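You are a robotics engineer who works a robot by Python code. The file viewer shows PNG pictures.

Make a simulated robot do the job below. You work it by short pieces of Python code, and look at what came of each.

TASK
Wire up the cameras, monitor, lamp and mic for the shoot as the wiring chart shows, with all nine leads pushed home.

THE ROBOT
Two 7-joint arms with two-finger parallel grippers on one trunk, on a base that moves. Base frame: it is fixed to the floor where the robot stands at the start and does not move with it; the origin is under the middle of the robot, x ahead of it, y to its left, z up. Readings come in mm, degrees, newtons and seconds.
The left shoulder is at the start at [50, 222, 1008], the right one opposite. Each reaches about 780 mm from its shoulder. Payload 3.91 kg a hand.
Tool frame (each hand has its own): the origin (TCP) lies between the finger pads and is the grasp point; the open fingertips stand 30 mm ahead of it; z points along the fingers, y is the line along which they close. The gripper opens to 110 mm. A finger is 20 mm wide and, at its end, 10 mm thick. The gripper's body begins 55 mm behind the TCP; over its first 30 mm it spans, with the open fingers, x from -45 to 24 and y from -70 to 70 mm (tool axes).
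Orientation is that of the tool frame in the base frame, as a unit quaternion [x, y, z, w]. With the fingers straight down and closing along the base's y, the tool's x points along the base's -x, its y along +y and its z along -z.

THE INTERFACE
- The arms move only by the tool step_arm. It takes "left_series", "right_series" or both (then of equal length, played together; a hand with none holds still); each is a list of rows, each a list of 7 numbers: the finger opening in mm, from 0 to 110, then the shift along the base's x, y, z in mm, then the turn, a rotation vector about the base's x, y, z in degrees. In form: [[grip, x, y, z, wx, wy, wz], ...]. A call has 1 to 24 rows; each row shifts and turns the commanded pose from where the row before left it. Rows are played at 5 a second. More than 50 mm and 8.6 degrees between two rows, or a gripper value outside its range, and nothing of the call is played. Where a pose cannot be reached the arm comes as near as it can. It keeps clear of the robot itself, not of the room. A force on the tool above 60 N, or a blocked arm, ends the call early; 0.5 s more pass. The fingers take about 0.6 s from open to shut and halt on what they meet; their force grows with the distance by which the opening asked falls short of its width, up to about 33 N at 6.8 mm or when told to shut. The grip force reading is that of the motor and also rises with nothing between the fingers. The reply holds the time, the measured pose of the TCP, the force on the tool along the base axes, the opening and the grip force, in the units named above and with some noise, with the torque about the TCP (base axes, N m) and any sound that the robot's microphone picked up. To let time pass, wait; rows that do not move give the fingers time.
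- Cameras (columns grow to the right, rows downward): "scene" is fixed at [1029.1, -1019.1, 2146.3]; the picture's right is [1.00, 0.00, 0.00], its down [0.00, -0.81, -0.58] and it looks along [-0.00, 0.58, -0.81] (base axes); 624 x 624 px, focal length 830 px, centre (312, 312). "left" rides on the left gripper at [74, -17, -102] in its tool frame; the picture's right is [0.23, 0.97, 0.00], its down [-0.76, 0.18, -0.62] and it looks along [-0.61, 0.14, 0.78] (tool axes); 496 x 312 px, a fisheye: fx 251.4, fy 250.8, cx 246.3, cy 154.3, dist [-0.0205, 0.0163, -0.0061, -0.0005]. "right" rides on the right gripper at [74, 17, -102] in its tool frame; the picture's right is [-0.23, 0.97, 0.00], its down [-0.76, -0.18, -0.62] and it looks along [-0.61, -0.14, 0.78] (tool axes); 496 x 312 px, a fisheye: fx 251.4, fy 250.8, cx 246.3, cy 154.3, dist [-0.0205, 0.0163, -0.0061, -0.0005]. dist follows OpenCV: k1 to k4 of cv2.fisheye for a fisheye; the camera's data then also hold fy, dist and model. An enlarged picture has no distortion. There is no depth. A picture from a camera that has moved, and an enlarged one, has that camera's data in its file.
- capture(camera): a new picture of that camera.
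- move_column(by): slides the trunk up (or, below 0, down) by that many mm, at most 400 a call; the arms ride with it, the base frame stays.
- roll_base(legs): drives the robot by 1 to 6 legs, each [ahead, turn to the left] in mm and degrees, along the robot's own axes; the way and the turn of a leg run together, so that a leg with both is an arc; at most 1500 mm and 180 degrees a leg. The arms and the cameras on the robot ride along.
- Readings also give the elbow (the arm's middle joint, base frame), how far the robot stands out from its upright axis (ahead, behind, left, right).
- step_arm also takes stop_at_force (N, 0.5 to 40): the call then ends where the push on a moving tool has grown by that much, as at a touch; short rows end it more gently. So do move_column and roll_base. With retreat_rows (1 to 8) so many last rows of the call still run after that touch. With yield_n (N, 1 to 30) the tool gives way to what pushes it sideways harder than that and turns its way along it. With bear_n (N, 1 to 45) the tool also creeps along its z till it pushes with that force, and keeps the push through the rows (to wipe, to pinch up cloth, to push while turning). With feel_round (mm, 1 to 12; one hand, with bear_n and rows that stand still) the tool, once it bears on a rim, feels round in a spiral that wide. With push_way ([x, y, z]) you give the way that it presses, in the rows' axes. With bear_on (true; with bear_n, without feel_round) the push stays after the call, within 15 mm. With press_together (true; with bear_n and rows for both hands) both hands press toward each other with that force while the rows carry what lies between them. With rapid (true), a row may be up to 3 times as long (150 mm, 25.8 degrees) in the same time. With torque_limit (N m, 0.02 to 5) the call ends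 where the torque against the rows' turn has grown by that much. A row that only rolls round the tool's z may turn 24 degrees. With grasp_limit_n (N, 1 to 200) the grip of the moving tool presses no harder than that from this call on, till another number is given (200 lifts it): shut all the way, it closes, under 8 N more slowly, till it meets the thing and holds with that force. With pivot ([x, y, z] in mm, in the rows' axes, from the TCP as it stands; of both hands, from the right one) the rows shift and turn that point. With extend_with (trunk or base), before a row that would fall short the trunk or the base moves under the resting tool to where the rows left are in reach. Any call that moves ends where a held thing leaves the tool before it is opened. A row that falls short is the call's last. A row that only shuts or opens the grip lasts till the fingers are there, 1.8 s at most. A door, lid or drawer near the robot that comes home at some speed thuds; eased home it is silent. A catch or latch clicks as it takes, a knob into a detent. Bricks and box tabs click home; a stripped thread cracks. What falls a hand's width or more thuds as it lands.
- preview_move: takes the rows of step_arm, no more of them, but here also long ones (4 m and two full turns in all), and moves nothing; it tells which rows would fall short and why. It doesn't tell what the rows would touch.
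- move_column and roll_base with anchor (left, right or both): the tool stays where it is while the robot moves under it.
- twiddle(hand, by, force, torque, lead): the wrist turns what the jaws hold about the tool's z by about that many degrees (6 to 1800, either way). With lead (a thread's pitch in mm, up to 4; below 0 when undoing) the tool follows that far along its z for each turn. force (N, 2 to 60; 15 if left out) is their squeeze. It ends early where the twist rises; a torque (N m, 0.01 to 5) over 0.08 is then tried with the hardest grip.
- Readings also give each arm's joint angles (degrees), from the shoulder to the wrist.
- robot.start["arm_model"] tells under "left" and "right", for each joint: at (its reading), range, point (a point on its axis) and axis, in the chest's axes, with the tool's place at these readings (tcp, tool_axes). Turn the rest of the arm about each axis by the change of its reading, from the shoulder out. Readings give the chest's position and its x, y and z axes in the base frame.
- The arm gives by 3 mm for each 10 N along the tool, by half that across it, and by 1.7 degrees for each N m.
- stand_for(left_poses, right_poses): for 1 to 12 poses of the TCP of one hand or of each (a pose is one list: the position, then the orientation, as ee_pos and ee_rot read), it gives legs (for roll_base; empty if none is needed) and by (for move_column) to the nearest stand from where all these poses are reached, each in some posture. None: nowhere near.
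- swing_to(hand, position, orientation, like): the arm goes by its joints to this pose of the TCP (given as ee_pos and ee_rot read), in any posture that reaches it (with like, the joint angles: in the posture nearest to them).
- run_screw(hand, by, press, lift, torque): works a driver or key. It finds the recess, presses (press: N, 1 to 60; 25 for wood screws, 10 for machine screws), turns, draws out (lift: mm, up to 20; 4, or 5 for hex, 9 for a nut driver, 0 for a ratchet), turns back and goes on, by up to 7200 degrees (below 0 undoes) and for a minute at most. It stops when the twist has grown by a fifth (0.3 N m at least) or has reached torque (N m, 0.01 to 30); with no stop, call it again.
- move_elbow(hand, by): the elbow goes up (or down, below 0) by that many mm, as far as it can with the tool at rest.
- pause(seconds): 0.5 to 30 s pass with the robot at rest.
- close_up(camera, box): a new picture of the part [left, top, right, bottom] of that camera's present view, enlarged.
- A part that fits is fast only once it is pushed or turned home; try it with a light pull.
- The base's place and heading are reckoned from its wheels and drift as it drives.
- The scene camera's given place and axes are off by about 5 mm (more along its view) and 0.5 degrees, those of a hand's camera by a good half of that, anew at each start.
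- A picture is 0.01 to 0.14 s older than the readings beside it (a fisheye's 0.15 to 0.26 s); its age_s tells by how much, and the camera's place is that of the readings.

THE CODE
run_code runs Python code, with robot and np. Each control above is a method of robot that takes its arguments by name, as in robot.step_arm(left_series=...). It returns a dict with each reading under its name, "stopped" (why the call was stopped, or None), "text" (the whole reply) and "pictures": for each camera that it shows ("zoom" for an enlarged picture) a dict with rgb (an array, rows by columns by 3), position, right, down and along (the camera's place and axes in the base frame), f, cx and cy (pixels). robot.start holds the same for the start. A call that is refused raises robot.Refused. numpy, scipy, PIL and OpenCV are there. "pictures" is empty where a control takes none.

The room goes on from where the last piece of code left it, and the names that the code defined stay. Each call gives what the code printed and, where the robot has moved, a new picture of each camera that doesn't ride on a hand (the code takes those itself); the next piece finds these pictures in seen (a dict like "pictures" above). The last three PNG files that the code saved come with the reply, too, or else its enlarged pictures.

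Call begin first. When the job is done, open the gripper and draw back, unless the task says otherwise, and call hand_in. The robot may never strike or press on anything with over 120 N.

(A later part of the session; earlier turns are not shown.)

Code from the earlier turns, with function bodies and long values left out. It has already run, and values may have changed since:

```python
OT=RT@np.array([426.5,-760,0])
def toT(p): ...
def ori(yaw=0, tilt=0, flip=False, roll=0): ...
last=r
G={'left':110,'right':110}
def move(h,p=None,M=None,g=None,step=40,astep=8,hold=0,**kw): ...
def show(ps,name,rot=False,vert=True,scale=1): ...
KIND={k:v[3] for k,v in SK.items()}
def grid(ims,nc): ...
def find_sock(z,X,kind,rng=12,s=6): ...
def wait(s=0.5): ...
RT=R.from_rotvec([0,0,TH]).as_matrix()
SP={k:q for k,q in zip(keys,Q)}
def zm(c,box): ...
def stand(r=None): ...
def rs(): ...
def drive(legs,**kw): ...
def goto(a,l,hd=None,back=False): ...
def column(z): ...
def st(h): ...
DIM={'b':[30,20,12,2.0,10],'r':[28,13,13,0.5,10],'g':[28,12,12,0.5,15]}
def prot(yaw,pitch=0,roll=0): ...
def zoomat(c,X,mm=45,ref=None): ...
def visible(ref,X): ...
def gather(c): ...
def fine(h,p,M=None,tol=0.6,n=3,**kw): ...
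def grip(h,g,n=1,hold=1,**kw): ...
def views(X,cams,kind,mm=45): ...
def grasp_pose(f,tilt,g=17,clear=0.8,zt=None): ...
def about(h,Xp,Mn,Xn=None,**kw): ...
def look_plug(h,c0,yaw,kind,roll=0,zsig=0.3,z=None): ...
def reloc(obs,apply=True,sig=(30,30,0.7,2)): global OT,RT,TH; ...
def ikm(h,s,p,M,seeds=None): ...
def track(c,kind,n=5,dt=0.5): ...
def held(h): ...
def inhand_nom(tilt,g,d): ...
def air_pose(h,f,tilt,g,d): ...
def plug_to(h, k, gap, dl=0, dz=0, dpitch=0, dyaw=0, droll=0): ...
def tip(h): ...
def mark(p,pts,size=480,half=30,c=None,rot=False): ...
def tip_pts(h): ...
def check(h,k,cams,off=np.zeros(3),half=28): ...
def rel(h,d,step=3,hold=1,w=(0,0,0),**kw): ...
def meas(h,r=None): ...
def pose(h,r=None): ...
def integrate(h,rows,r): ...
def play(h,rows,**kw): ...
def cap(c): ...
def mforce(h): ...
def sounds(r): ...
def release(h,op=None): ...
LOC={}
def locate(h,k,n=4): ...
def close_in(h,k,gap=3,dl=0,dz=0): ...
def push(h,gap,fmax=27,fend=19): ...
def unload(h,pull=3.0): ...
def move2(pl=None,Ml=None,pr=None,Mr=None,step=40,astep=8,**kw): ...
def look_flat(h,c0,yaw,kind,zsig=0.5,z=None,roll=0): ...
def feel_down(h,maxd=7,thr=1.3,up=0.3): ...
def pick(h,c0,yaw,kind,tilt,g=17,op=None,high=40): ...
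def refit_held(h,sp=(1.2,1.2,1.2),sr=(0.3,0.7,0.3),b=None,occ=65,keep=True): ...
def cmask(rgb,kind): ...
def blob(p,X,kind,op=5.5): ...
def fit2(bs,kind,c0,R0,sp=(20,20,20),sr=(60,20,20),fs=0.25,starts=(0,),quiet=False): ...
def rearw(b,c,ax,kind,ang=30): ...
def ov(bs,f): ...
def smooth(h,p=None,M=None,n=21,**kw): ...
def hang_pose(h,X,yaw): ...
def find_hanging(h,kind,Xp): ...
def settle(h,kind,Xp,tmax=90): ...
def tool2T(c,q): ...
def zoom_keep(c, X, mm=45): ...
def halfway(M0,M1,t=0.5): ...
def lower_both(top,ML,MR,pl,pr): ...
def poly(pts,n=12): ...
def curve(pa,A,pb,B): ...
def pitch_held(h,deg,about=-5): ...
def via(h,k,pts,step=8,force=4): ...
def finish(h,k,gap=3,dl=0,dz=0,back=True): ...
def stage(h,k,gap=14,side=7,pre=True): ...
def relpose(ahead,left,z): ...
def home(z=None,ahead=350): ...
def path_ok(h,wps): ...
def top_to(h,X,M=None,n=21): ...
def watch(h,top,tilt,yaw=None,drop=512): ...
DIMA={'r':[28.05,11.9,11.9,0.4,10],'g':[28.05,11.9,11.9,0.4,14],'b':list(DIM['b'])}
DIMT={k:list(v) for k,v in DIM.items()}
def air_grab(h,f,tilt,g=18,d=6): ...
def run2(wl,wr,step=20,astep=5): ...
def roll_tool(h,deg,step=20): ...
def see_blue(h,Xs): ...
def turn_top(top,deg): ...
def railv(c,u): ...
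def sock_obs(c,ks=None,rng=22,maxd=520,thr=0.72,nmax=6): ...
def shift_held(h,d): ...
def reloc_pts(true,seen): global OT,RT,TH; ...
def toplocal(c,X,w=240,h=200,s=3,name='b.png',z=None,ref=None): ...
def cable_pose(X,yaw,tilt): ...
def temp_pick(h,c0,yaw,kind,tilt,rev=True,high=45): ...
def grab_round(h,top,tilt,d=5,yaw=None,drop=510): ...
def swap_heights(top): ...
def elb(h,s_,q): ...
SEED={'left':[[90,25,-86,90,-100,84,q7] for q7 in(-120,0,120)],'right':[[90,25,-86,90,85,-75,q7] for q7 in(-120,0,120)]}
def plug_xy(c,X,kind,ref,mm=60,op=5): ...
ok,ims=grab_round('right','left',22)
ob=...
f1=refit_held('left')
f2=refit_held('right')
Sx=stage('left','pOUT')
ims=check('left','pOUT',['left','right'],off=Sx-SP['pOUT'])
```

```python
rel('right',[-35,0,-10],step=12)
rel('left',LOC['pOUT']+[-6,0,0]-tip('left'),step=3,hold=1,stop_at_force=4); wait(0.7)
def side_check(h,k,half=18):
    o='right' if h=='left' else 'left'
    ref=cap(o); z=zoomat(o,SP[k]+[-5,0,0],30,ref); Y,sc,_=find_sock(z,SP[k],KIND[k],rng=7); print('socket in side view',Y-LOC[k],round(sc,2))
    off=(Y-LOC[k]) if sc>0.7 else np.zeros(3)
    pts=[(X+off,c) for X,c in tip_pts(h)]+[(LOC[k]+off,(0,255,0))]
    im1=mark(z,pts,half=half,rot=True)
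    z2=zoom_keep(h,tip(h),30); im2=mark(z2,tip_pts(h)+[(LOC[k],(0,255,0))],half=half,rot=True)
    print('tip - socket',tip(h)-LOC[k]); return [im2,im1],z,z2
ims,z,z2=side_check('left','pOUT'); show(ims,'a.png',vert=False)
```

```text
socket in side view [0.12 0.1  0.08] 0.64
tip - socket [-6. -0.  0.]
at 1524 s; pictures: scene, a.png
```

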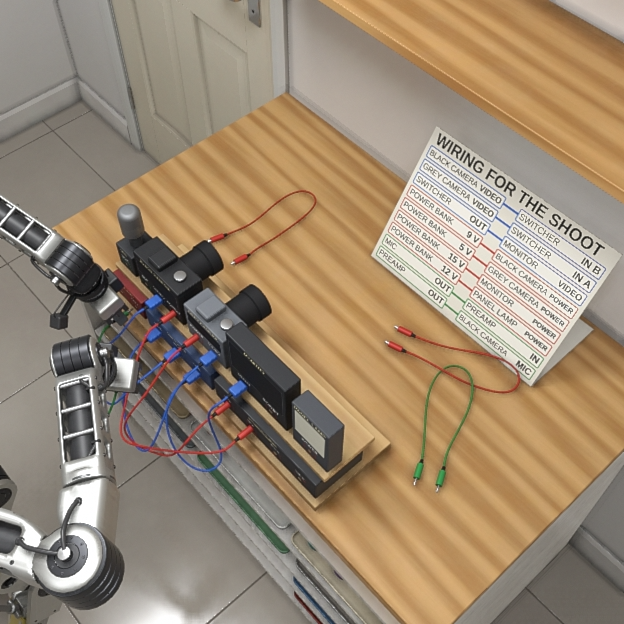

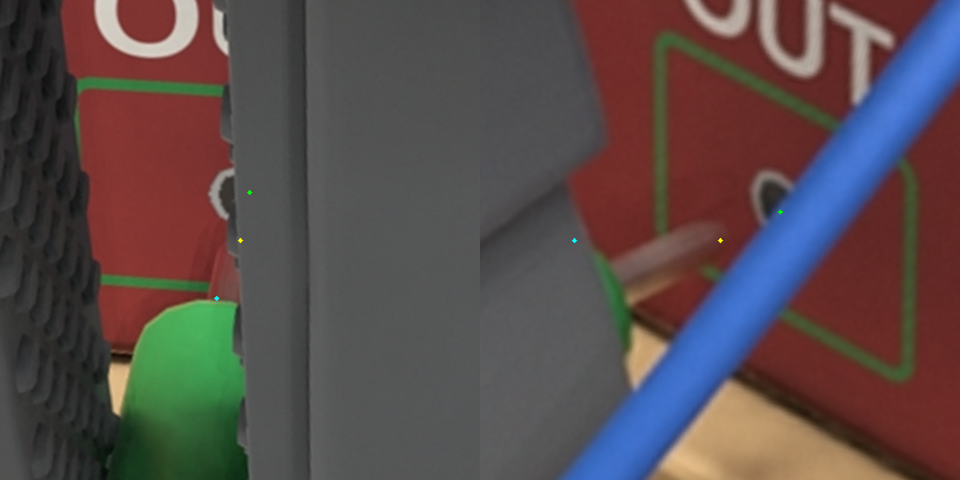

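```python
res=finish('left','pOUT',dl=0.7); print(res); st('left')
if res=='home':
    rel('left',[-20,15,50],step=15,hold=0); wait(0.6)
ims=[]
for c in('left','right'):
    ref=cap(c); ims.append(zoomat(c,SP['pOUT']+[-15,0,0],50,ref))
show(ims,'a.png',rot=True,vert=False)
```

```text
home -1.4:0,0,0 -0.1:-0,-0,0 1.5:-0,-0,1 2.7:-1,-1,-1 3.9:-2,-0,-2 5.0:-4,-0,-2 6.7:-3,-1,-1 8.0:-3,1,-0 9.0:-5,1,0 10.0:-7,0,-0 10.9:-9,1,1 12.9:-7,0,-0*heard: snap 14.2:-7,0,-0 15.2:-7,-1,0 15.4:-11,0,0 16.0:-13,1,1 16.3:-16,2,1 16.6:-19,2,2 lat [ 0.02 -0.12]
unload [ 2.33 -1.09 -0.59] after 4
released [ 0.19  0.23 -0.2 ] []
home
left p [-26.16 213.93 899.15] z [0.245, 0.002, -0.97] y [-0.003, 1.0, 0.001] F [ 0.19  0.23 -0.2 ] gap 20.2 gf 0.1 q [95, 13, -107, 83, -98, 70, -106] el [-190, 465, 1158] stop None
at 1547 s; pictures: scene, a.png
```

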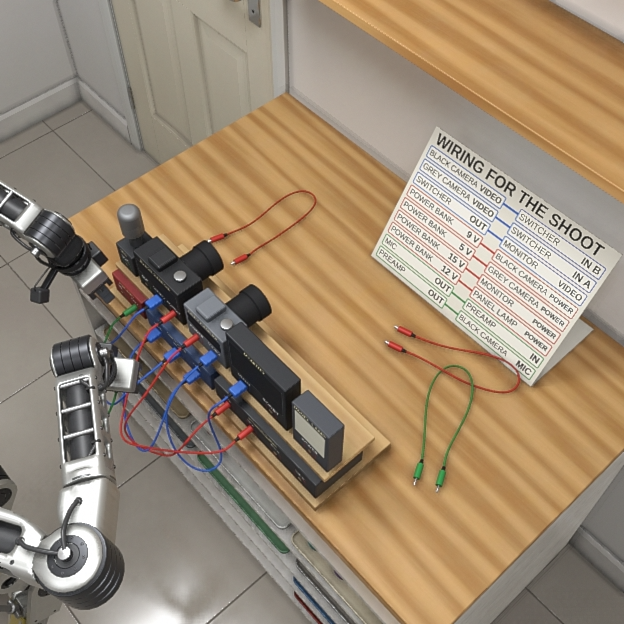

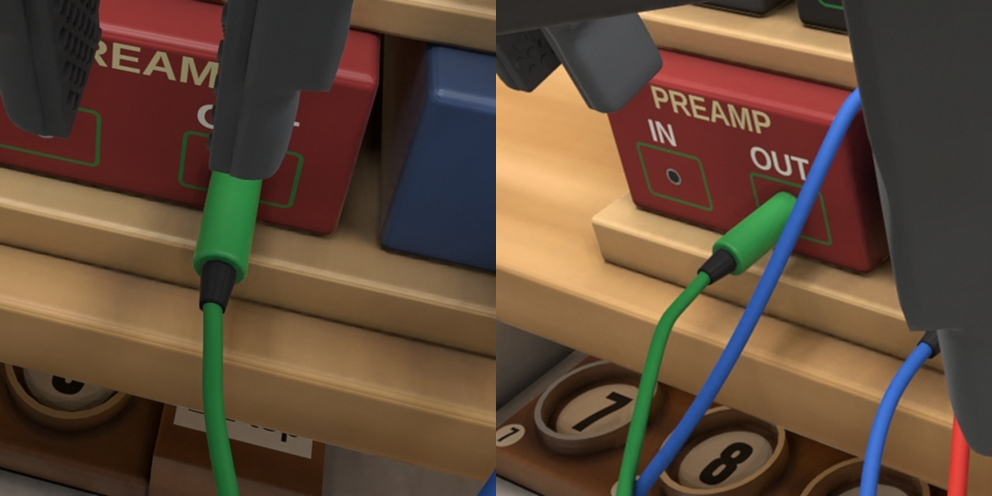

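```python
move('left',[-90,300,1020],ori(-10,18),step=20,astep=5)
move('left',[-85,385,1020],ori(-45,28),step=20,astep=5,g=110); st('left')
f2=refit_held('right')
Sx=stage('right','bMIC'); wait(0.6)
ims,z,z2=side_check('right','bMIC',half=22); show(ims,'a.png',vert=False)
show([cap('left'),cap('right')],'b.png',rot=True,vert=False,scale=1.5)
```

```text
left p [ -85.  385. 1020.] z [0.332, -0.332, -0.883] y [0.707, 0.707, -0.0] F [ 0.36 -0.04 -0.7 ] gap 109.6 gf 0.0 q [105, 62, -98, 117, -87, 64, -169] el [-328, 672, 1178] stop None
fit c [-3.96 -1.39 26.8 ] ax [-0.926, -0.0, 0.377] wide  rms 0.17 med 0.03
right in hand X [-16.96  -1.46  31.88] -> [-16.95  -1.4   32.09] tilt 22.1
right p [-24.55 202.83 946.36] z [0.377, 0.0, -0.926] y [-0.0, 1.0, 0.0] F [ 0.05  1.   -0.9 ] gap 10.4 gf 29.6 q [98, 11, -103, 87, 77, -74, 78] el [-196, -65, 1172] stop None
[('micOUT', 0.88, [2.5, -0.6]), ('pIN', 0.89, [2.6, -1.5])]
reloc [-1.22  2.12  0.17  0.04] maxres 0.03
tip - socket [-13.94   4.23  -0.63]
socket in side view [ 1.37 -2.13  0.16] 0.89
tip - socket [-13.94   4.23  -0.63]
at 1557 s; pictures: scene, a.png, b.png
```

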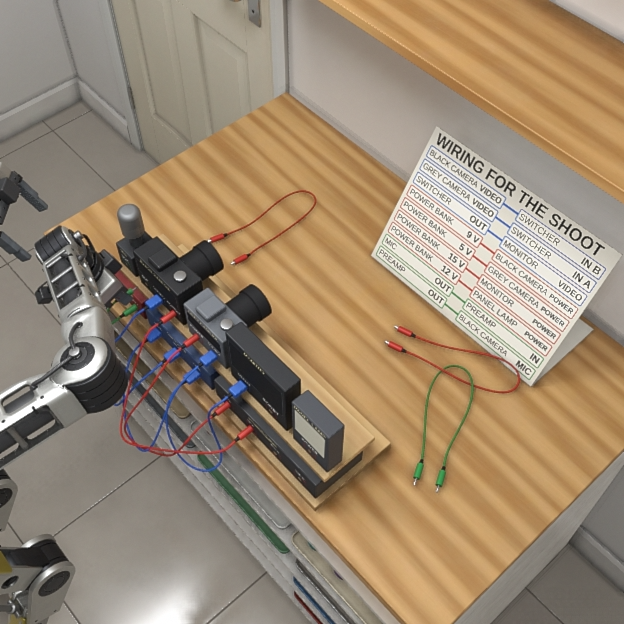

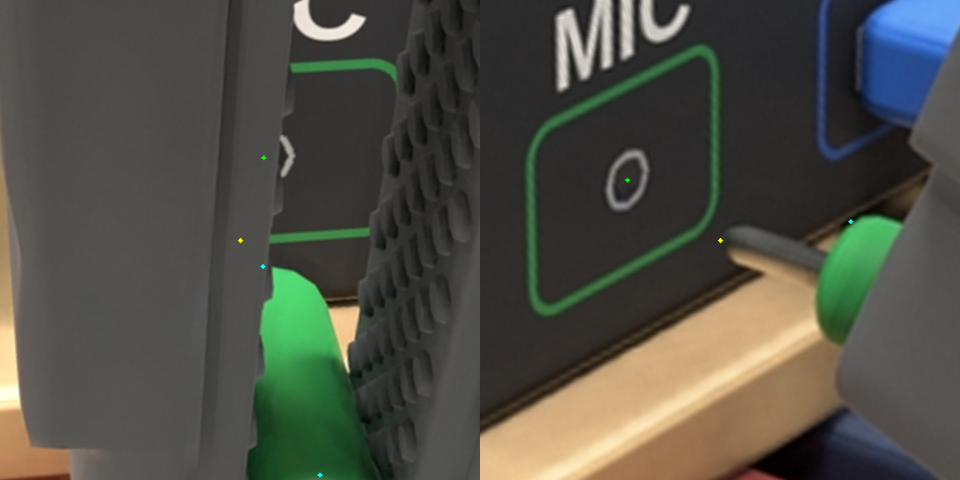

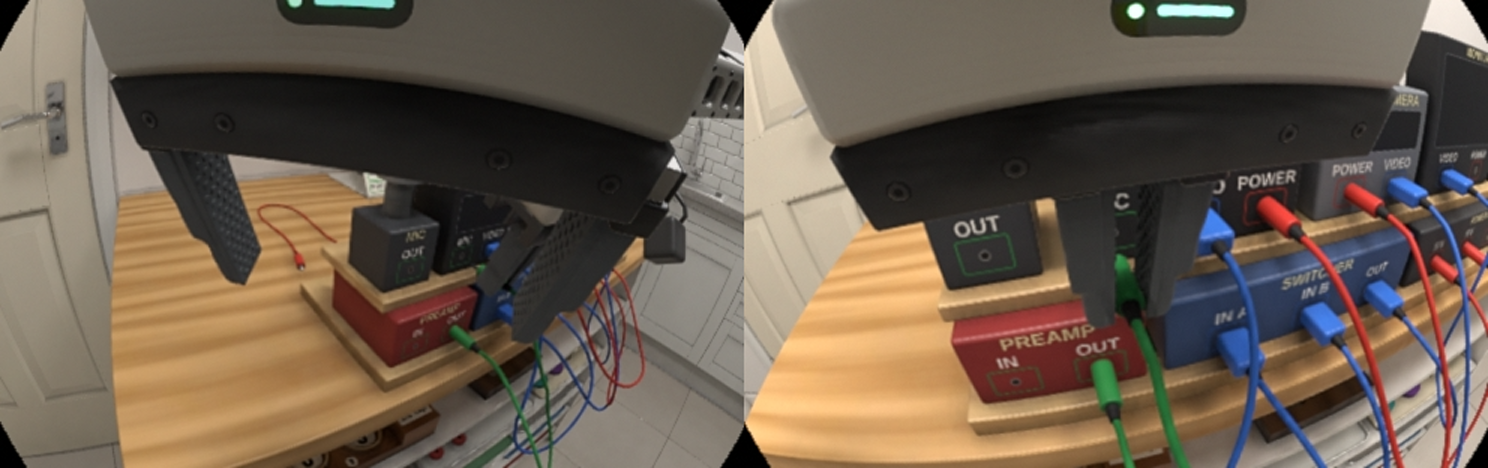

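```python
rel('right',[0,5,0]); wait(0.7); Sx=locate('right','bMIC')
rel('right',LOC['bMIC']+[-5,0,0]-tip('right'),step=3,hold=1,stop_at_force=4); wait(0.7)
ims,z,z2=side_check('right','bMIC',half=15); show(ims,'a.png',vert=False)
```

```text
[('bMIC', 0.89, [1.3, -0.6]), ('micOUT', 0.9, [2.2, -0.7]), ('pIN', 0.92, [2.4, -2.0])]
reloc [-1.89  1.72  0.52  0.04] maxres 0.05
target seen [-0.   -0.04  0.01]
tip - socket [-13.49   8.88  -0.66]
socket in side view [ 2.04 -1.71 -0.16] 0.88
tip - socket [-5.  0.  0.]
at 1560 s; pictures: scene, a.png
```

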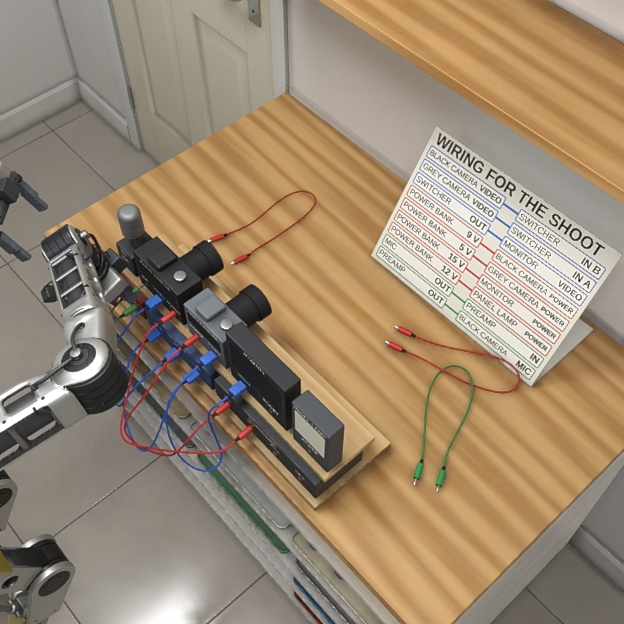

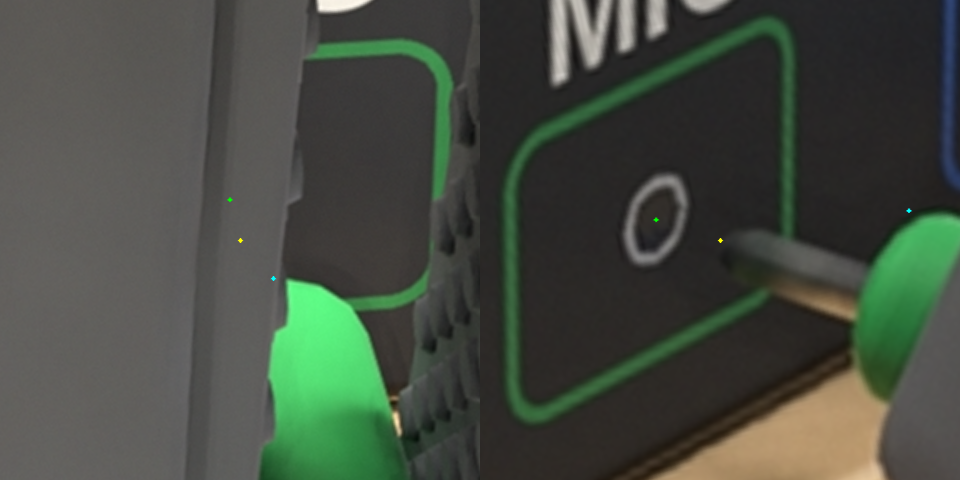

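```python
res=finish('right','bMIC',dl=-0.4,dz=0.3); print(res); st('right')
if res=='home':
    rel('right',[-25,0,45],step=15,hold=0); wait(0.6)
ims=[]
for c in('left','right'):
    ref=cap(c); ims.append(zoomat(c,SP['bMIC']+[-20,0,-20],65,ref))
show(ims,'a.png',rot=True,vert=False)
```

```text
home -1.4:0,0,-0 0.0:0,-0,-0 1.6:0,0,0 3.0:0,-0,-0 4.4:-0,-0,-1 5.3:-2,-1,0 6.8:-2,-1,0 8.5:-2,0,-0 9.5:-4,-2,0 10.5:-5,-2,-0 11.6:-7,-1,-0 12.7:-8,-1,1 14.6:-7,-2,1*heard: snap 15.8:-7,-2,1 16.4:-9,-2,-1 17.0:-11,-3,1 17.3:-14,-3,1 17.6:-17,-3,1 18.4:-18,-2,1 18.7:-21,-3,1 lat [-0.67  0.  ]
unload [ 2.58  1.33 -0.76] after 6
released [-0.4   0.46  0.6 ] []
home
right p [ -8.05 197.07 963.26] z [0.373, 0.002, -0.928] y [-0.0, 1.0, 0.002] F [-0.4   0.46  0.6 ] gap 21.2 gf 0.1 q [98, 11, -102, 83, 78, -74, 74] el [-195, -65, 1181] stop None
at 1587 s; pictures: scene, a.png
```

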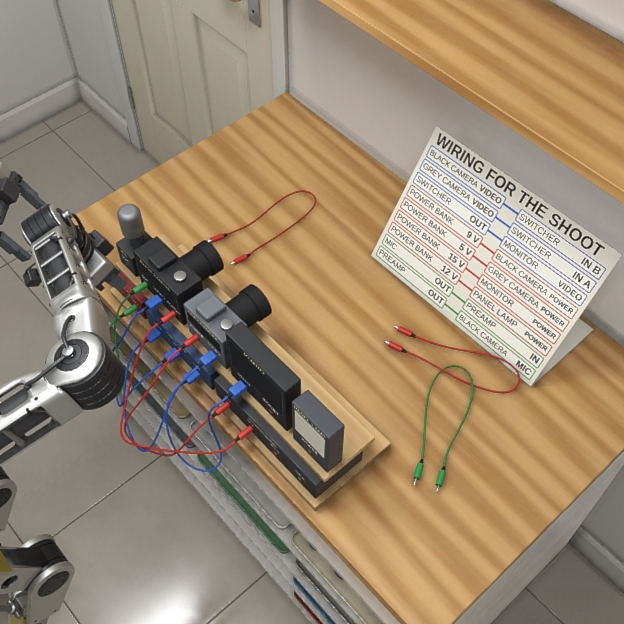

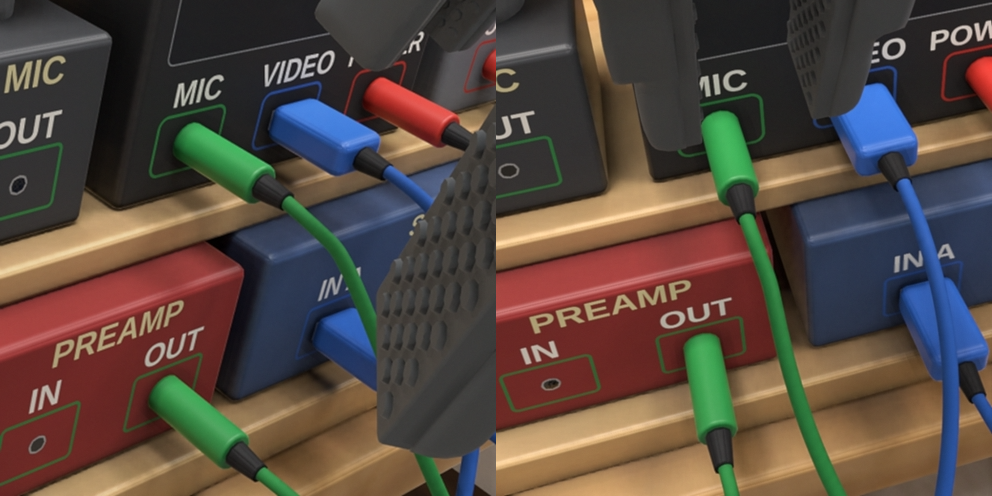

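```python
move('right',[-110,120,1080],ori(0,14),step=20)
home(1130,ahead=350); st('left'); st('right')
toplocal('scene',[350,250],w=300,h=340,s=2.5,name='a.png')
sc=cap('scene'); DIM['r']=DIMT['r']
RB=[]
for c0,yaw in(((255,278),150),((262,200),165)):
    X=plug_xy('scene',c0,'r',sc); b_=rearw(views(X,['scene'],'r')[0],X,prot(yaw)[:,0],'r')
    f=fit2([b_],'r',X,prot(yaw),sp=(25,25,0.3),sr=(0.1,0.3,40)); f['yaw']=np.degrees(np.arctan2(f['R'][1,0],f['R'][0,0])); RB.append(f); print(f['yaw'])
for f in RB:
  for s_ in([110,820,-70],[150,800,-80],[170,790,-90]):
    for h in('left',):
      for ch in(1120,1180):
       for tilt in(14,26):
        p,M=grasp_pose(f,tilt)
        m,q=ikm(h,s_+[ch],p,M,seeds=SEED[h]); 
        if m>0: print(np.round(f['c']),s_,h,ch,tilt,round(m),np.round(q).astype(int).tolist(),np.round(elb(h,s_+[ch],q)))
```

```text
left p [-186.13  366.96 1130.  ] z [0.174, -0.002, -0.985] y [0.009, 1.0, 0.0] F [0.4  0.32 0.1 ] gap 109.6 gf 0.1 q [127, 50, -94, 121, -66, 95, -109] el [-317, 635, 1263] stop None
right p [-189.11   26.97 1130.  ] z [0.174, -0.002, -0.985] y [0.009, 1.0, 0.0] F [ 0.46 -0.38 -0.1 ] gap 21.2 gf 0.1 q [119, 49, -85, 120, 111, -100, 74] el [-310, -237, 1246] stop None
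fit c [244.54 266.78 824.98] ax [-0.968, 0.251, 0.0] wide  rms 0.31 med 0.06
165.4533339451921
fit c [245.16 189.82 824.98] ax [-0.992, 0.129, 0.001] wide  rms 0.3 med 0.14
172.59925007305958
[245. 267. 825.] [150, 800, -80] left 1120 14 29 [78, 6, -85, 49, -88, 81, 107] [ 439.  503. 1062.]
[245. 267. 825.] [150, 800, -80] left 1120 26 31 [76, 8, -80, 45, -80, 81, 98] [ 449.  508. 1050.]
[245. 267. 825.] [150, 800, -80] left 1180 14 26 [73, 3, -86, 42, -90, 76, 102] [ 422.  507. 1093.]
[245. 267. 825.] [150, 800, -80] left 1180 26 27 [71, 4, -81, 35, -81, 77, 91] [ 425.  511. 1084.]
[245. 267. 825.] [170, 790, -90] left 1120 14 36 [77, 23, -84, 70, -89, 79, 120] [ 492.  466. 1059.]
[245. 267. 825.] [170, 790, -90] left 1120 26 39 [73, 27, -80, 67, -81, 76, 111] [ 508.  476. 1044.]
[245. 267. 825.] [170, 790, -90] left 1180 14 42 [72, 21, -86, 65, -92, 73, 117] [ 481.  469. 1091.]
[245. 267. 825.] [170, 790, -90] left 1180 26 44 [68, 24, -81, 61, -82, 71, 106] [ 495.  479. 1078.]
[245. 190. 825.] [170, 790, -90] left 1120 14 31 [79, 8, -82, 35, -88, 80, 108] [ 412.  447. 1066.]
[245. 190. 825.] [170, 790, -90] left 1120 26 31 [77, 11, -77, 33, -80, 79, 100] [ 429.  451. 1056.]
[245. 190. 825.] [170, 790, -90] left 1180 14 20 [74, 2, -83, 22, -88, 75, 100] [ 381.  453. 1101.]
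[245. 190. 825.] [170, 790, -90] left 1180 26 12 [73, 2, -75, 14, -81, 76, 88] [ 383.  454. 1095.]
at 1591 s; pictures: scene, a.png
```

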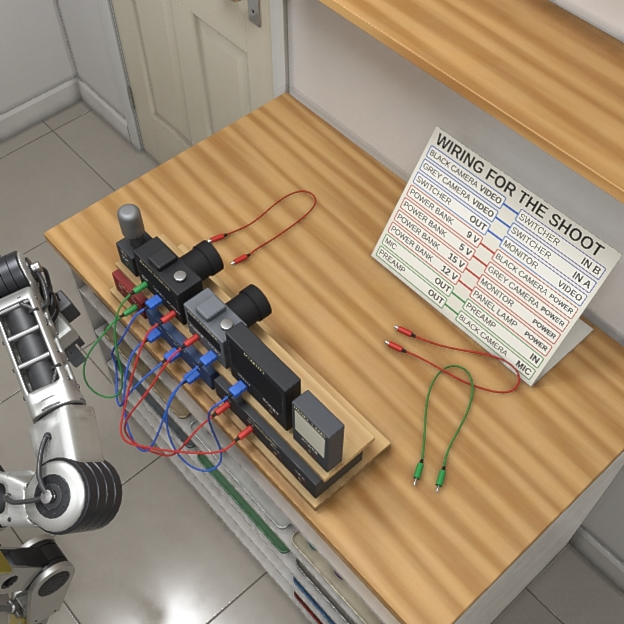

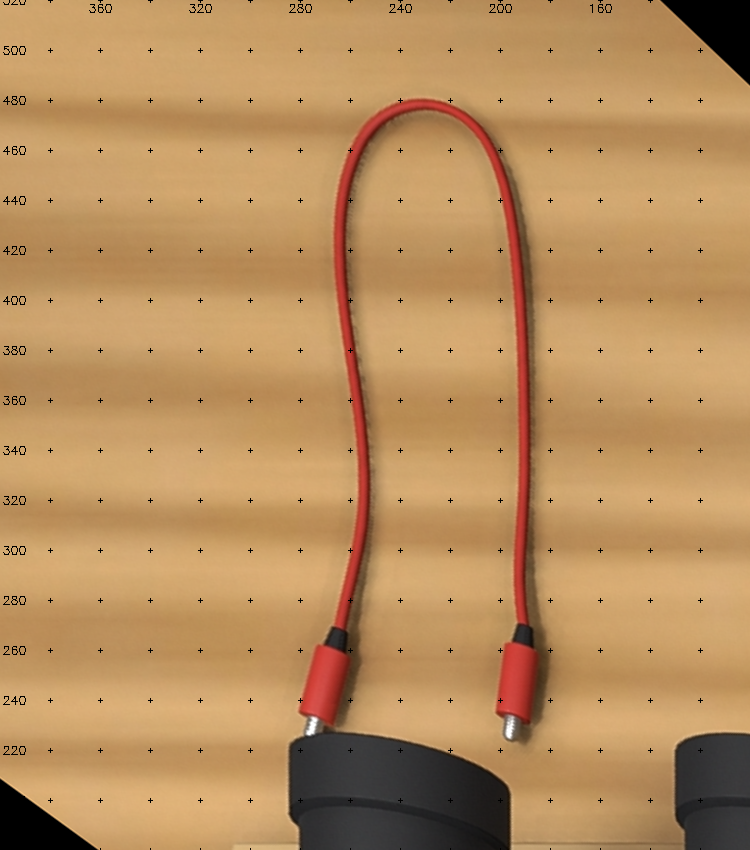

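```python
drive([[-60,0]]); column(1180); s_=stand()
G['left']=60; G['right']=110
move2(relpose(440,70,1150),ori(s_[2]+20,8),relpose(350,-170,1160),ori(s_[2],10),step=30,astep=7); st('left'); print(last['stands out'])
goto(-600,750); goto(100,1110,-84); drive([[200,0]]); wait(0.6)
PL=[(RB[0]['c'][:2],'r'),(RB[1]['c'][:2],'r')]; sc=cap('scene'); true=[plug_xy('scene',X,k,sc) for X,k in PL]
a=cap('left'); b=cap('right'); show([a,b],'a.png',rot=True,vert=False,scale=1.5)
toplocal('left',[250,350],w=560,h=620,s=1.5,name='b.png'); st('left')
```

```text
drive None [-602.2   200.38   -0.48] [384.0, 293.0, 497.0, 495.0]
column None 1177.1 [-422.0, 61.0]
left p [-155.67  266.53 1149.7 ] z [0.131, 0.054, -0.99] y [-0.337, 0.941, 0.007] F [0.27 0.17 0.3 ] gap 60.0 gf 0.1 q [120, 23, -99, 93, -70, 92, -92] el [-300, 520, 1318] stop None
[481.0, 293.0, 382.0, 498.0]
drive None [-595.85  745.13   89.42] [481.0, 293.0, 384.0, 498.0]
drive None [ 101.14 1119.71  -84.18] [481.0, 293.0, 384.0, 498.0]
drive None [120.91 915.75 -84.38] [483.0, 293.0, 384.0, 498.0]
left p [ 234.33  485.68 1148.75] z [0.063, -0.127, -0.99] y [0.899, 0.438, 0.001] F [1.32 0.34 0.5 ] gap 60.0 gf 0.1 q [120, 23, -99, 94, -70, 92, -92] el [472, 657, 1318] stop None
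at 1615 s; pictures: scene, a.png, b.png
```

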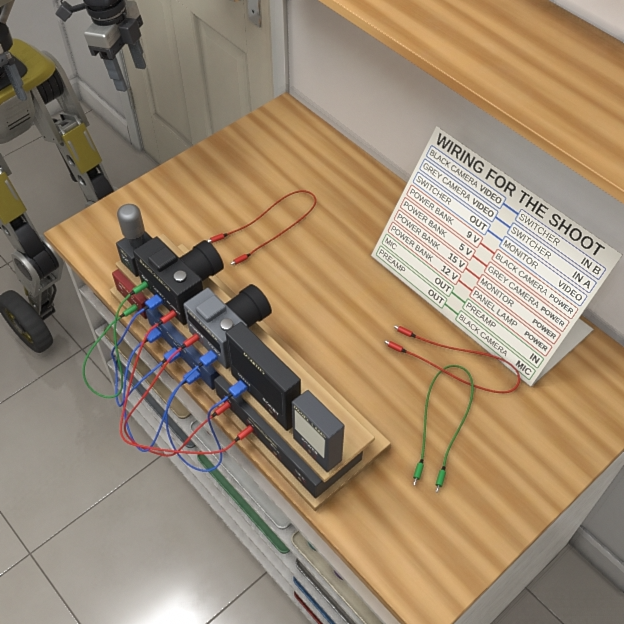

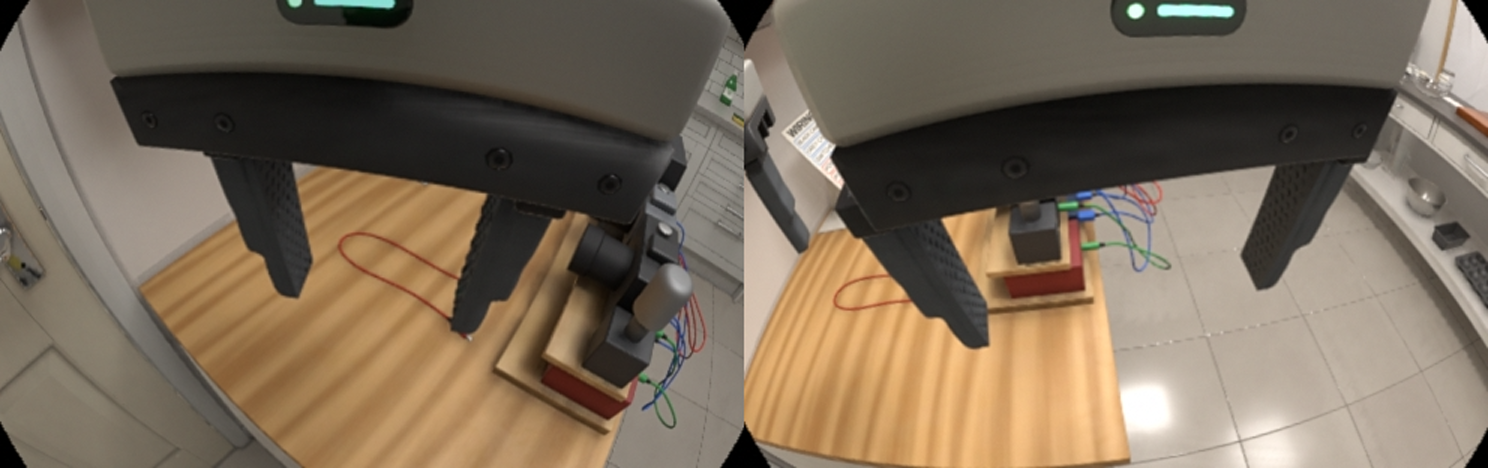

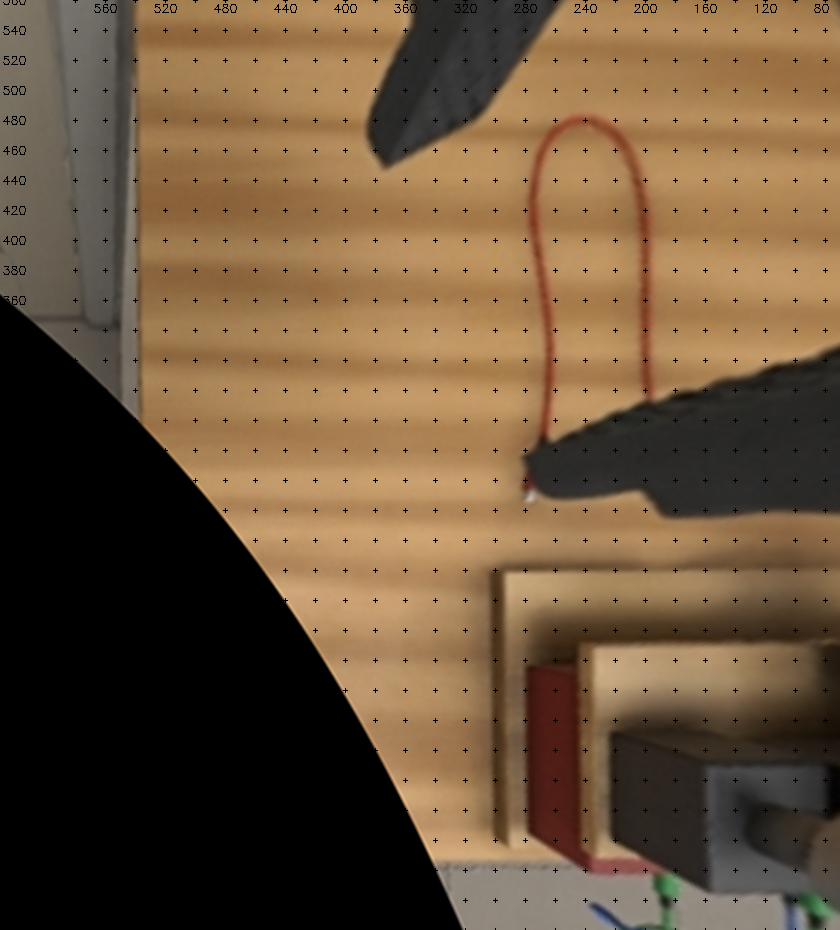

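```python
OT=OT+RT@np.array([2,9,0]); drive([[105,0]]); column(1150); s_=stand(); hd=s_[2]
p,M=grasp_pose(RB[0],14)
wps=[([260,390,1100],ori(hd+70,5)),([265,370,1060],ori(hd+130,3)),([265,340,1020],ori(hd+190,5)),(p+[0,0,110],M),(p+[0,0,40],M),(p,M)]
if path_ok('left',wps):
    for p_,M_ in wps[:4]:
        move('left',p_,M_,step=20,astep=7,g=60); st('left')
        if toT(last['left_elbow'])[0]>580: break
DIM['r']=DIMT['r']
f,im=look_flat('left',RB[0]['c'],RB[0]['yaw'],'r'); show([im,cap('left')['rgb']],'a.png',vert=False); st('right')
```

```text
drive stopped in leg 1: the robot was blocked (the scanner: something stands in an arm's way); the commanded pose is now the measured one [121.59 858.99 -84.28] [481.0, 293.0, 384.0, 498.0]
column None 1151.5 [-393.0, 90.0]
left hand would fall short: row 16, 17 (row 16: the arm is stretched; short by 8.0 mm and 0.0 degrees; the last pose is in reach with the trunk moved by -50.0 mm; with extend_with the robot looks for a place from which the rows are in reach)
fit c [246.78 267.08 824.82] ax [-0.969, 0.245, 0.001] wide  rms 0.23 med 0.11
right p [ -12.8   496.64 1132.2 ] z [0.016, -0.17, -0.985] y [0.995, 0.097, -0.001] F [-0.04  0.42  1.  ] gap 109.8 gf 0.0 q [118, 50, -85, 122, 110, -100, 74] el [-290, 588, 1251] stop None
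at 1621 s; pictures: scene, a.png
```

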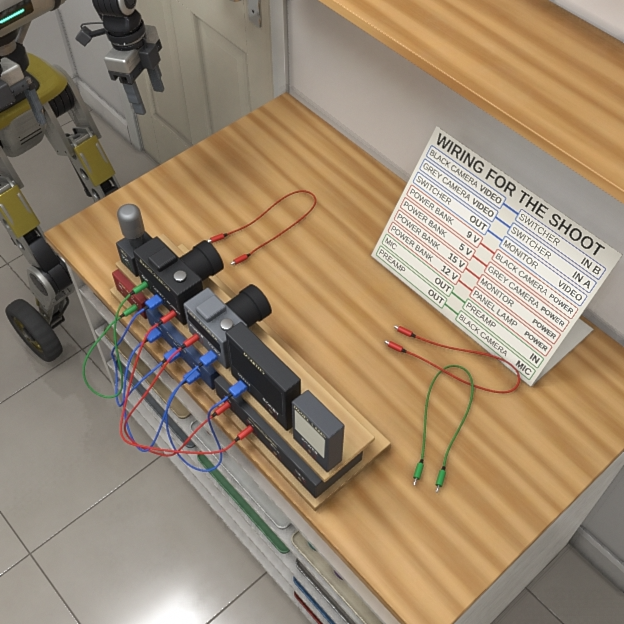

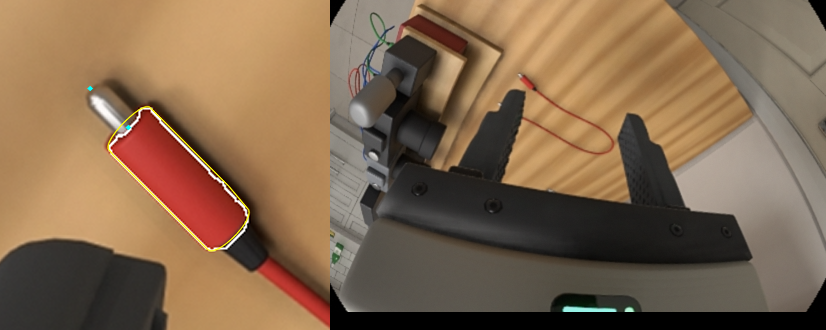

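```python
st('left')
tg=(np.array([0,440,1220.]),ori(-20,80))
if path_ok('right',[tg]): move('right',*tg,step=20,astep=6)
wait(0.6); st('right'); b=cap('right'); show([b],'a.png',rot=True,scale=2.2)
```

```text
left p [ 237.89  431.06 1121.43] z [0.062, -0.126, -0.99] y [0.9, 0.437, 0.001] F [ 0.19  0.23 -0.2 ] gap 60.0 gf 0.0 q [120, 23, -99, 94, -70, 92, -92] el [473, 601, 1289] stop None
every row is in reach
right p [   2.85  440.24 1220.  ] z [0.927, -0.335, -0.171] y [0.34, 0.94, 0.003] F [ 0.17 -0.27 -0.8 ] gap 109.8 gf 0.0 q [88, 80, -66, 123, 137, -34, -33] el [-375, 690, 1160] stop None
at 1625 s; pictures: scene, a.png
```

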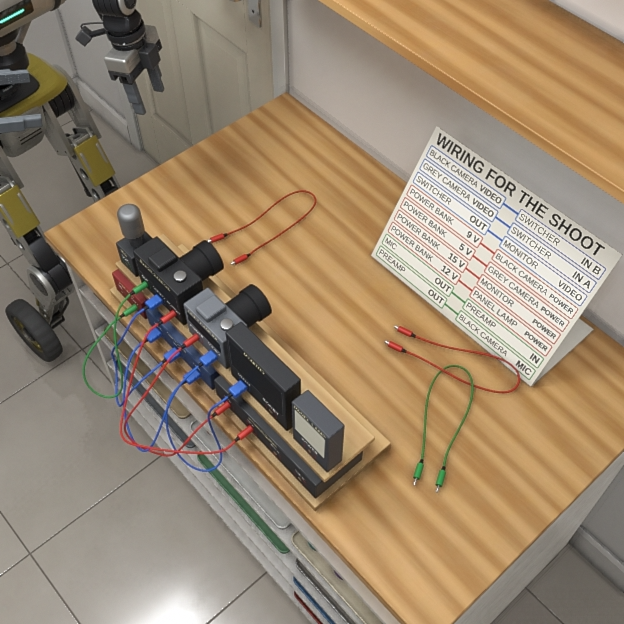

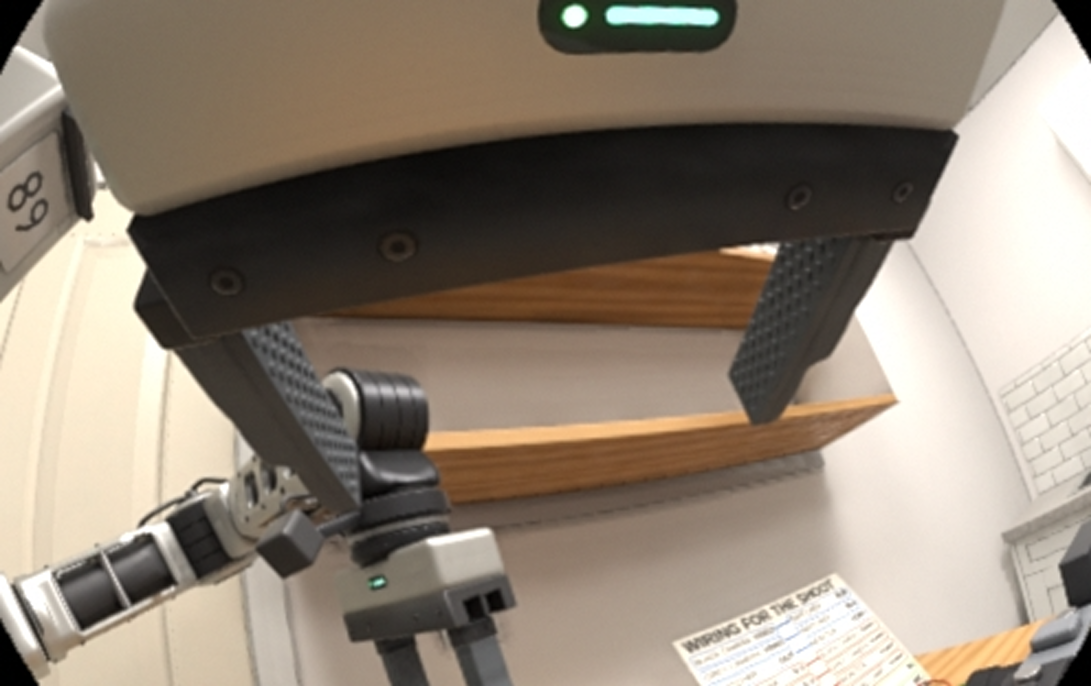

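```python
move('right',relpose(330,-190,1180),ori(hd,10),step=25,astep=7)
column(1110); move('left',[255,440,1010],ori(hd+30,6),step=15); st('left')
drive([[45,0]]); s_=stand(); hd=s_[2]; print(s_)
p,M=grasp_pose(f,14)
wps=[([270,385,1000],ori(hd+75,5)),([270,370,990],ori(hd+130,3)),([270,340,980],ori(hd+190,5)),(p+[0,0,100],M),(p+[0,0,40],M),(p,M)]
if path_ok('left',wps):
    for p_,M_ in wps[:4]:
        move('left',p_,M_,step=20,astep=7,g=60); st('left')
        e=toT(last['left_elbow'])
        if e[0]>580 or e[2]>1235: break
f,im=look_flat('left',f['c'],f['yaw'],'r'); show([im,cap('left')['rgb']],'a.png',vert=False)
```

```text
column None 1108.9 [-350.0, 133.0]
left p [ 255.58  441.62 1008.5 ] z [0.06, -0.084, -0.995] y [0.805, 0.593, -0.001] F [0.28 0.81 0.5 ] gap 60.0 gf 0.1 q [115, 28, -103, 101, -75, 86, -79] el [491, 600, 1219] stop None
drive None [127.26 817.19 -84.58] [477.0, 293.0, 406.0, 507.0]
[ 127.8   816.75  -84.17 1109.2 ]
every row is in reach
left p [ 268.54  384.32 1000.3 ] z [0.085, -0.012, -0.996] y [0.156, 0.988, 0.001] F [ 0.31  0.53 -0.7 ] gap 60.0 gf 0.0 q [116, 25, -108, 95, -70, 86, -40] el [485, 549, 1224] stop None
left p [270.45 370.16 989.2 ] z [0.042, 0.034, -0.999] y [-0.719, 0.695, -0.006] F [-0.83 -0.22 -0.7 ] gap 60.0 gf 0.1 q [116, 24, -113, 90, -65, 82, 9] el [479, 547, 1229] stop None
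left p [269.63 339.18 979.5 ] z [-0.028, 0.084, -0.996] y [-0.964, -0.267, 0.005] F [-0.24  0.33  0.2 ] gap 60.0 gf 0.2 q [117, 19, -120, 79, -56, 79, 59] el [463, 539, 1225] stop None
left p [256.71 265.65 952.7 ] z [-0.233, 0.062, -0.97] y [-0.244, -0.97, -0.004] F [ 0.61  0.27 -0.8 ] gap 60.0 gf 0.1 q [108, 11, -123, 54, -44, 75, 102] el [422, 513, 1186] stop None
fit c [248.41 268.42 825.05] ax [-0.971, 0.241, 0.0] wide  rms 0.13 med 0.07
at 1641 s; pictures: scene, a.png
```

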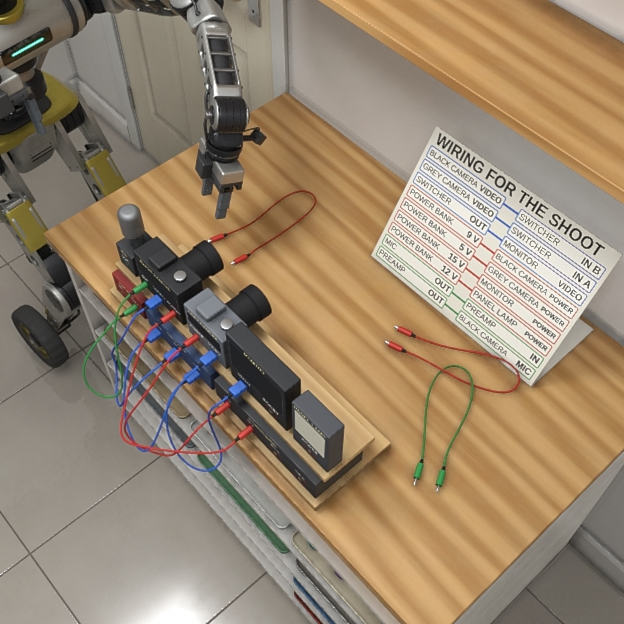

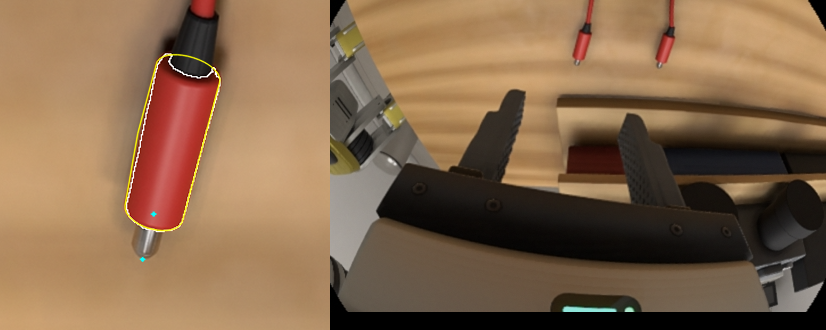

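```python
f,ims=pick('left',f['c'],f['yaw'],'r',14)
if f is not None and 8<last['left_finger_gap']<13:
    rel('left',[8,0,40],step=6); wait(0.6); DIM['r']=DIMA['r']; fr=refit_held('left'); ims+=ov([fr['b']],fr); st('left')
show([grid(ims,3)],'a.png')
```

```text
fit c [247.43 269.32 825.29] ax [-0.971, 0.241, 0.001] wide  rms 0.31 med 0.07
fit c [250.2  269.02 825.03] ax [-0.971, 0.24, 0.001] wide  rms 0.17 med 0.11
touch after 4.8 [-0.02  0.43  2.23]
aimed [259.63 266.69 851.33] at [259.63 266.69 849.5 ]
bench 817.6690000000003 plug z 825.0334682833677
left p [259.63 266.69 849.5 ] z [-0.235, 0.058, -0.97] y [-0.24, -0.971, -0.0] F [0.11 1.08 0.1 ] gap 10.9 gf 28.4 q [97, 10, -126, 52, -46, 65, 99] el [419, 498, 1135] stop None
[-16.62  -0.8   30.76]
fit c [-4.   -0.96 27.1 ] ax [-0.97, 0.0, 0.243] wide  rms 0.28 med 0.07
left in hand X [-16.62  -0.8   30.76] -> [-17.6   -0.96  30.52] tilt 14.1
left p [265.96 264.49 890.74] z [-0.234, 0.059, -0.97] y [-0.237, -0.971, -0.002] F [-0.32  0.4   0.5 ] gap 10.9 gf 28.6 q [102, 12, -125, 55, -46, 68, 100] el [427, 506, 1155] stop None
at 1657 s; pictures: scene, a.png
```

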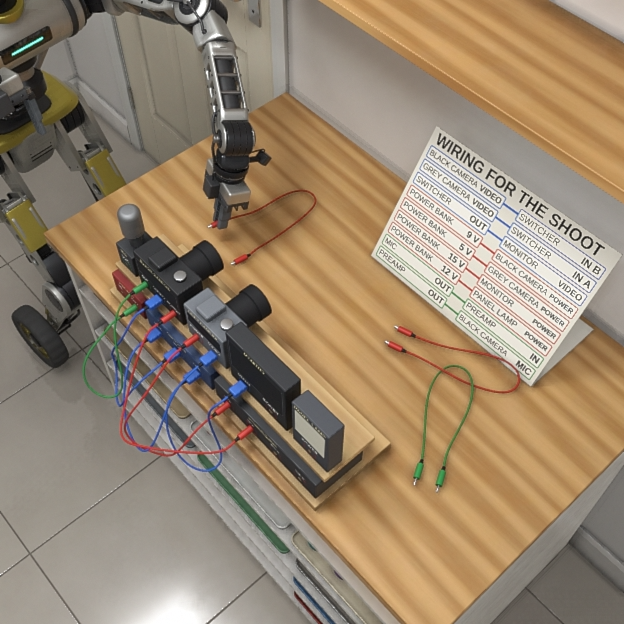

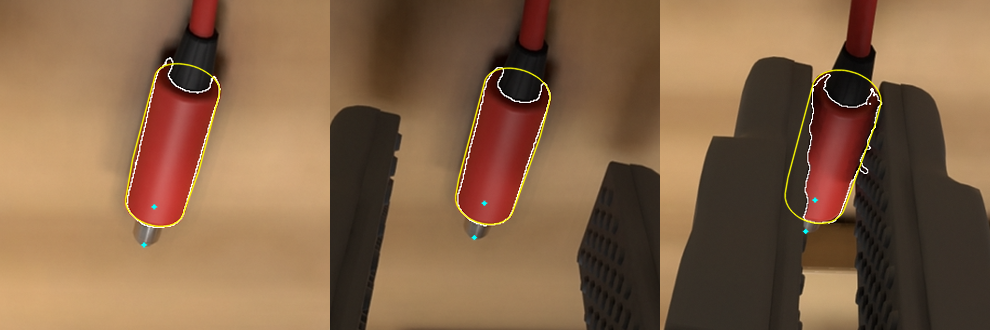

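```python
wps=[([275,330,960],ori(hd+190,5)),([275,360,980],ori(hd+130,3)),([270,370,1000],ori(hd+70,5)),([260,340,1020],ori(hd+10,25)),([255,290,1050],ori(hd,55))]
if path_ok('left',wps):
    for p_,M_ in wps:
        move('left',p_,M_,step=15,astep=6); st('left')
        e=toT(last['left_elbow'])
        if e[0]>580 or e[2]>1240: print('elbow'); break
    else:
        drive([[-120,0]]); column(1200); st('left')
show([zm('scene',[100,30,380,310])],'a.png')
```

```text
every row is in reach
left p [275. 330. 960.] z [-0.024, 0.084, -0.996] y [-0.962, -0.273, -0.0] F [ 0.78  0.   -0.8 ] gap 10.9 gf 29.1 q [114, 18, -121, 77, -57, 77, 57] el [457, 533, 1217] stop None
left p [275. 360. 980.] z [0.036, 0.038, -0.999] y [-0.717, 0.697, -0.0] F [-0.29 -0.67 -0.1 ] gap 10.9 gf 28.7 q [115, 23, -114, 88, -65, 82, 7] el [477, 543, 1220] stop None
left p [ 270.  370. 1000.] z [0.085, -0.021, -0.996] y [0.245, 0.97, -0.0] F [-0.02  1.7   0.1 ] gap 10.9 gf 29.0 q [114, 25, -108, 92, -72, 86, -47] el [486, 545, 1221] stop None
left p [ 260.  340. 1020.] z [0.115, -0.407, -0.906] y [0.962, 0.273, -0.0] F [ 0.01 -0.14  0.6 ] gap 10.9 gf 28.8 q [118, 25, -108, 102, -92, 77, -94] el [488, 553, 1234] stop None
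left p [ 255.  290. 1050.] z [0.083, -0.815, -0.574] y [0.995, 0.102, -0.0] F [-0.23 -0.59 -0.1 ] gap 10.9 gf 28.5 q [119, 26, -114, 110, -126, 69, -84] el [492, 558, 1235] stop None
drive None [120.1  930.16 -84.08] [567.0, 293.0, 402.0, 507.0]
column None 1199.3 [-442.0, 41.0]
left p [ 243.3   408.57 1139.  ] z [0.087, -0.818, -0.569] y [0.995, 0.103, 0.004] F [-0.53  1.09 -0.5 ] gap 10.9 gf 28.9 q [119, 26, -114, 111, -127, 69, -83] el [480, 673, 1326] stop None
at 1673 s; pictures: scene, a.png
```

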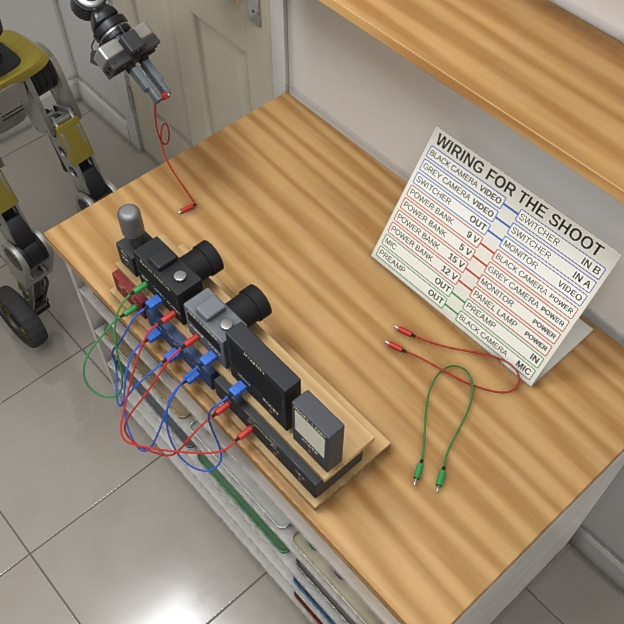

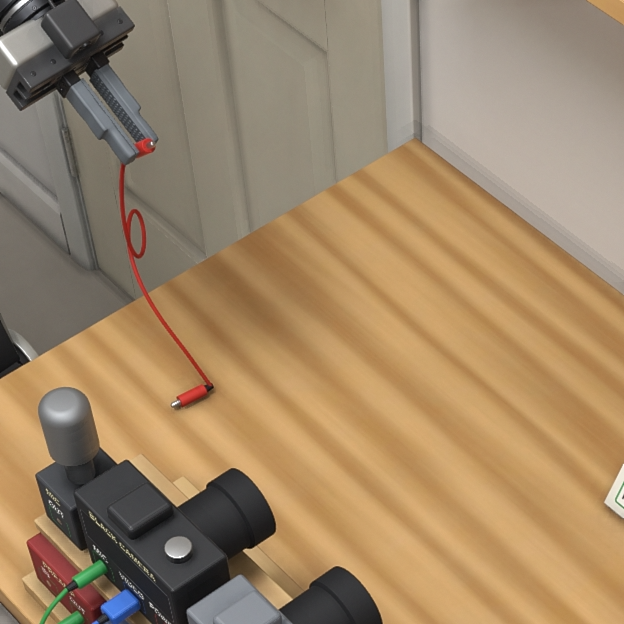

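```python
pH,MH=hang_pose('left',relpose(430,110,1590),hd); print(pH)
wps=[([245,395,1230],ori(hd,80)),([245,400,1330],ori(hd,100)),([250,420,1420],ori(hd,104)),(pH,MH)]
ims=[]
if path_ok('left',wps):
    for p_,M_ in wps[:3]: 
        move('left',p_,M_,step=8,astep=4); st('left'); wait(0.6); ims.append(zm('scene',[50,0,330,280]))
show(ims,'a.png',vert=False,scale=0.75)
```

```text
[ 267.49  543.19 1565.5 ]
every row is in reach
left p [ 245.2   393.76 1231.7 ] z [0.102, -0.98, -0.171] y [0.995, 0.104, 0.002] F [-0.14 -0.01 -0.8 ] gap 10.9 gf 28.4 q [123, 27, -114, 114, -149, 75, -74] el [483, 687, 1342] stop None
left p [ 245.6   400.05 1330.3 ] z [0.099, -0.979, 0.177] y [0.995, 0.1, -0.005] F [-0.31 -0.53 -0.9 ] gap 10.9 gf 28.9 q [129, 27, -114, 114, -163, 79, -71] el [481, 702, 1365] stop None
left p [ 247.99  420.52 1420.7 ] z [0.099, -0.966, 0.238] y [0.995, 0.102, 0.0] F [ 0.94 -0.12  0.5 ] gap 10.9 gf 28.5 q [138, 29, -109, 110, -156, 74, -79] el [487, 734, 1395] stop None
at 1686 s; pictures: scene, a.png
```

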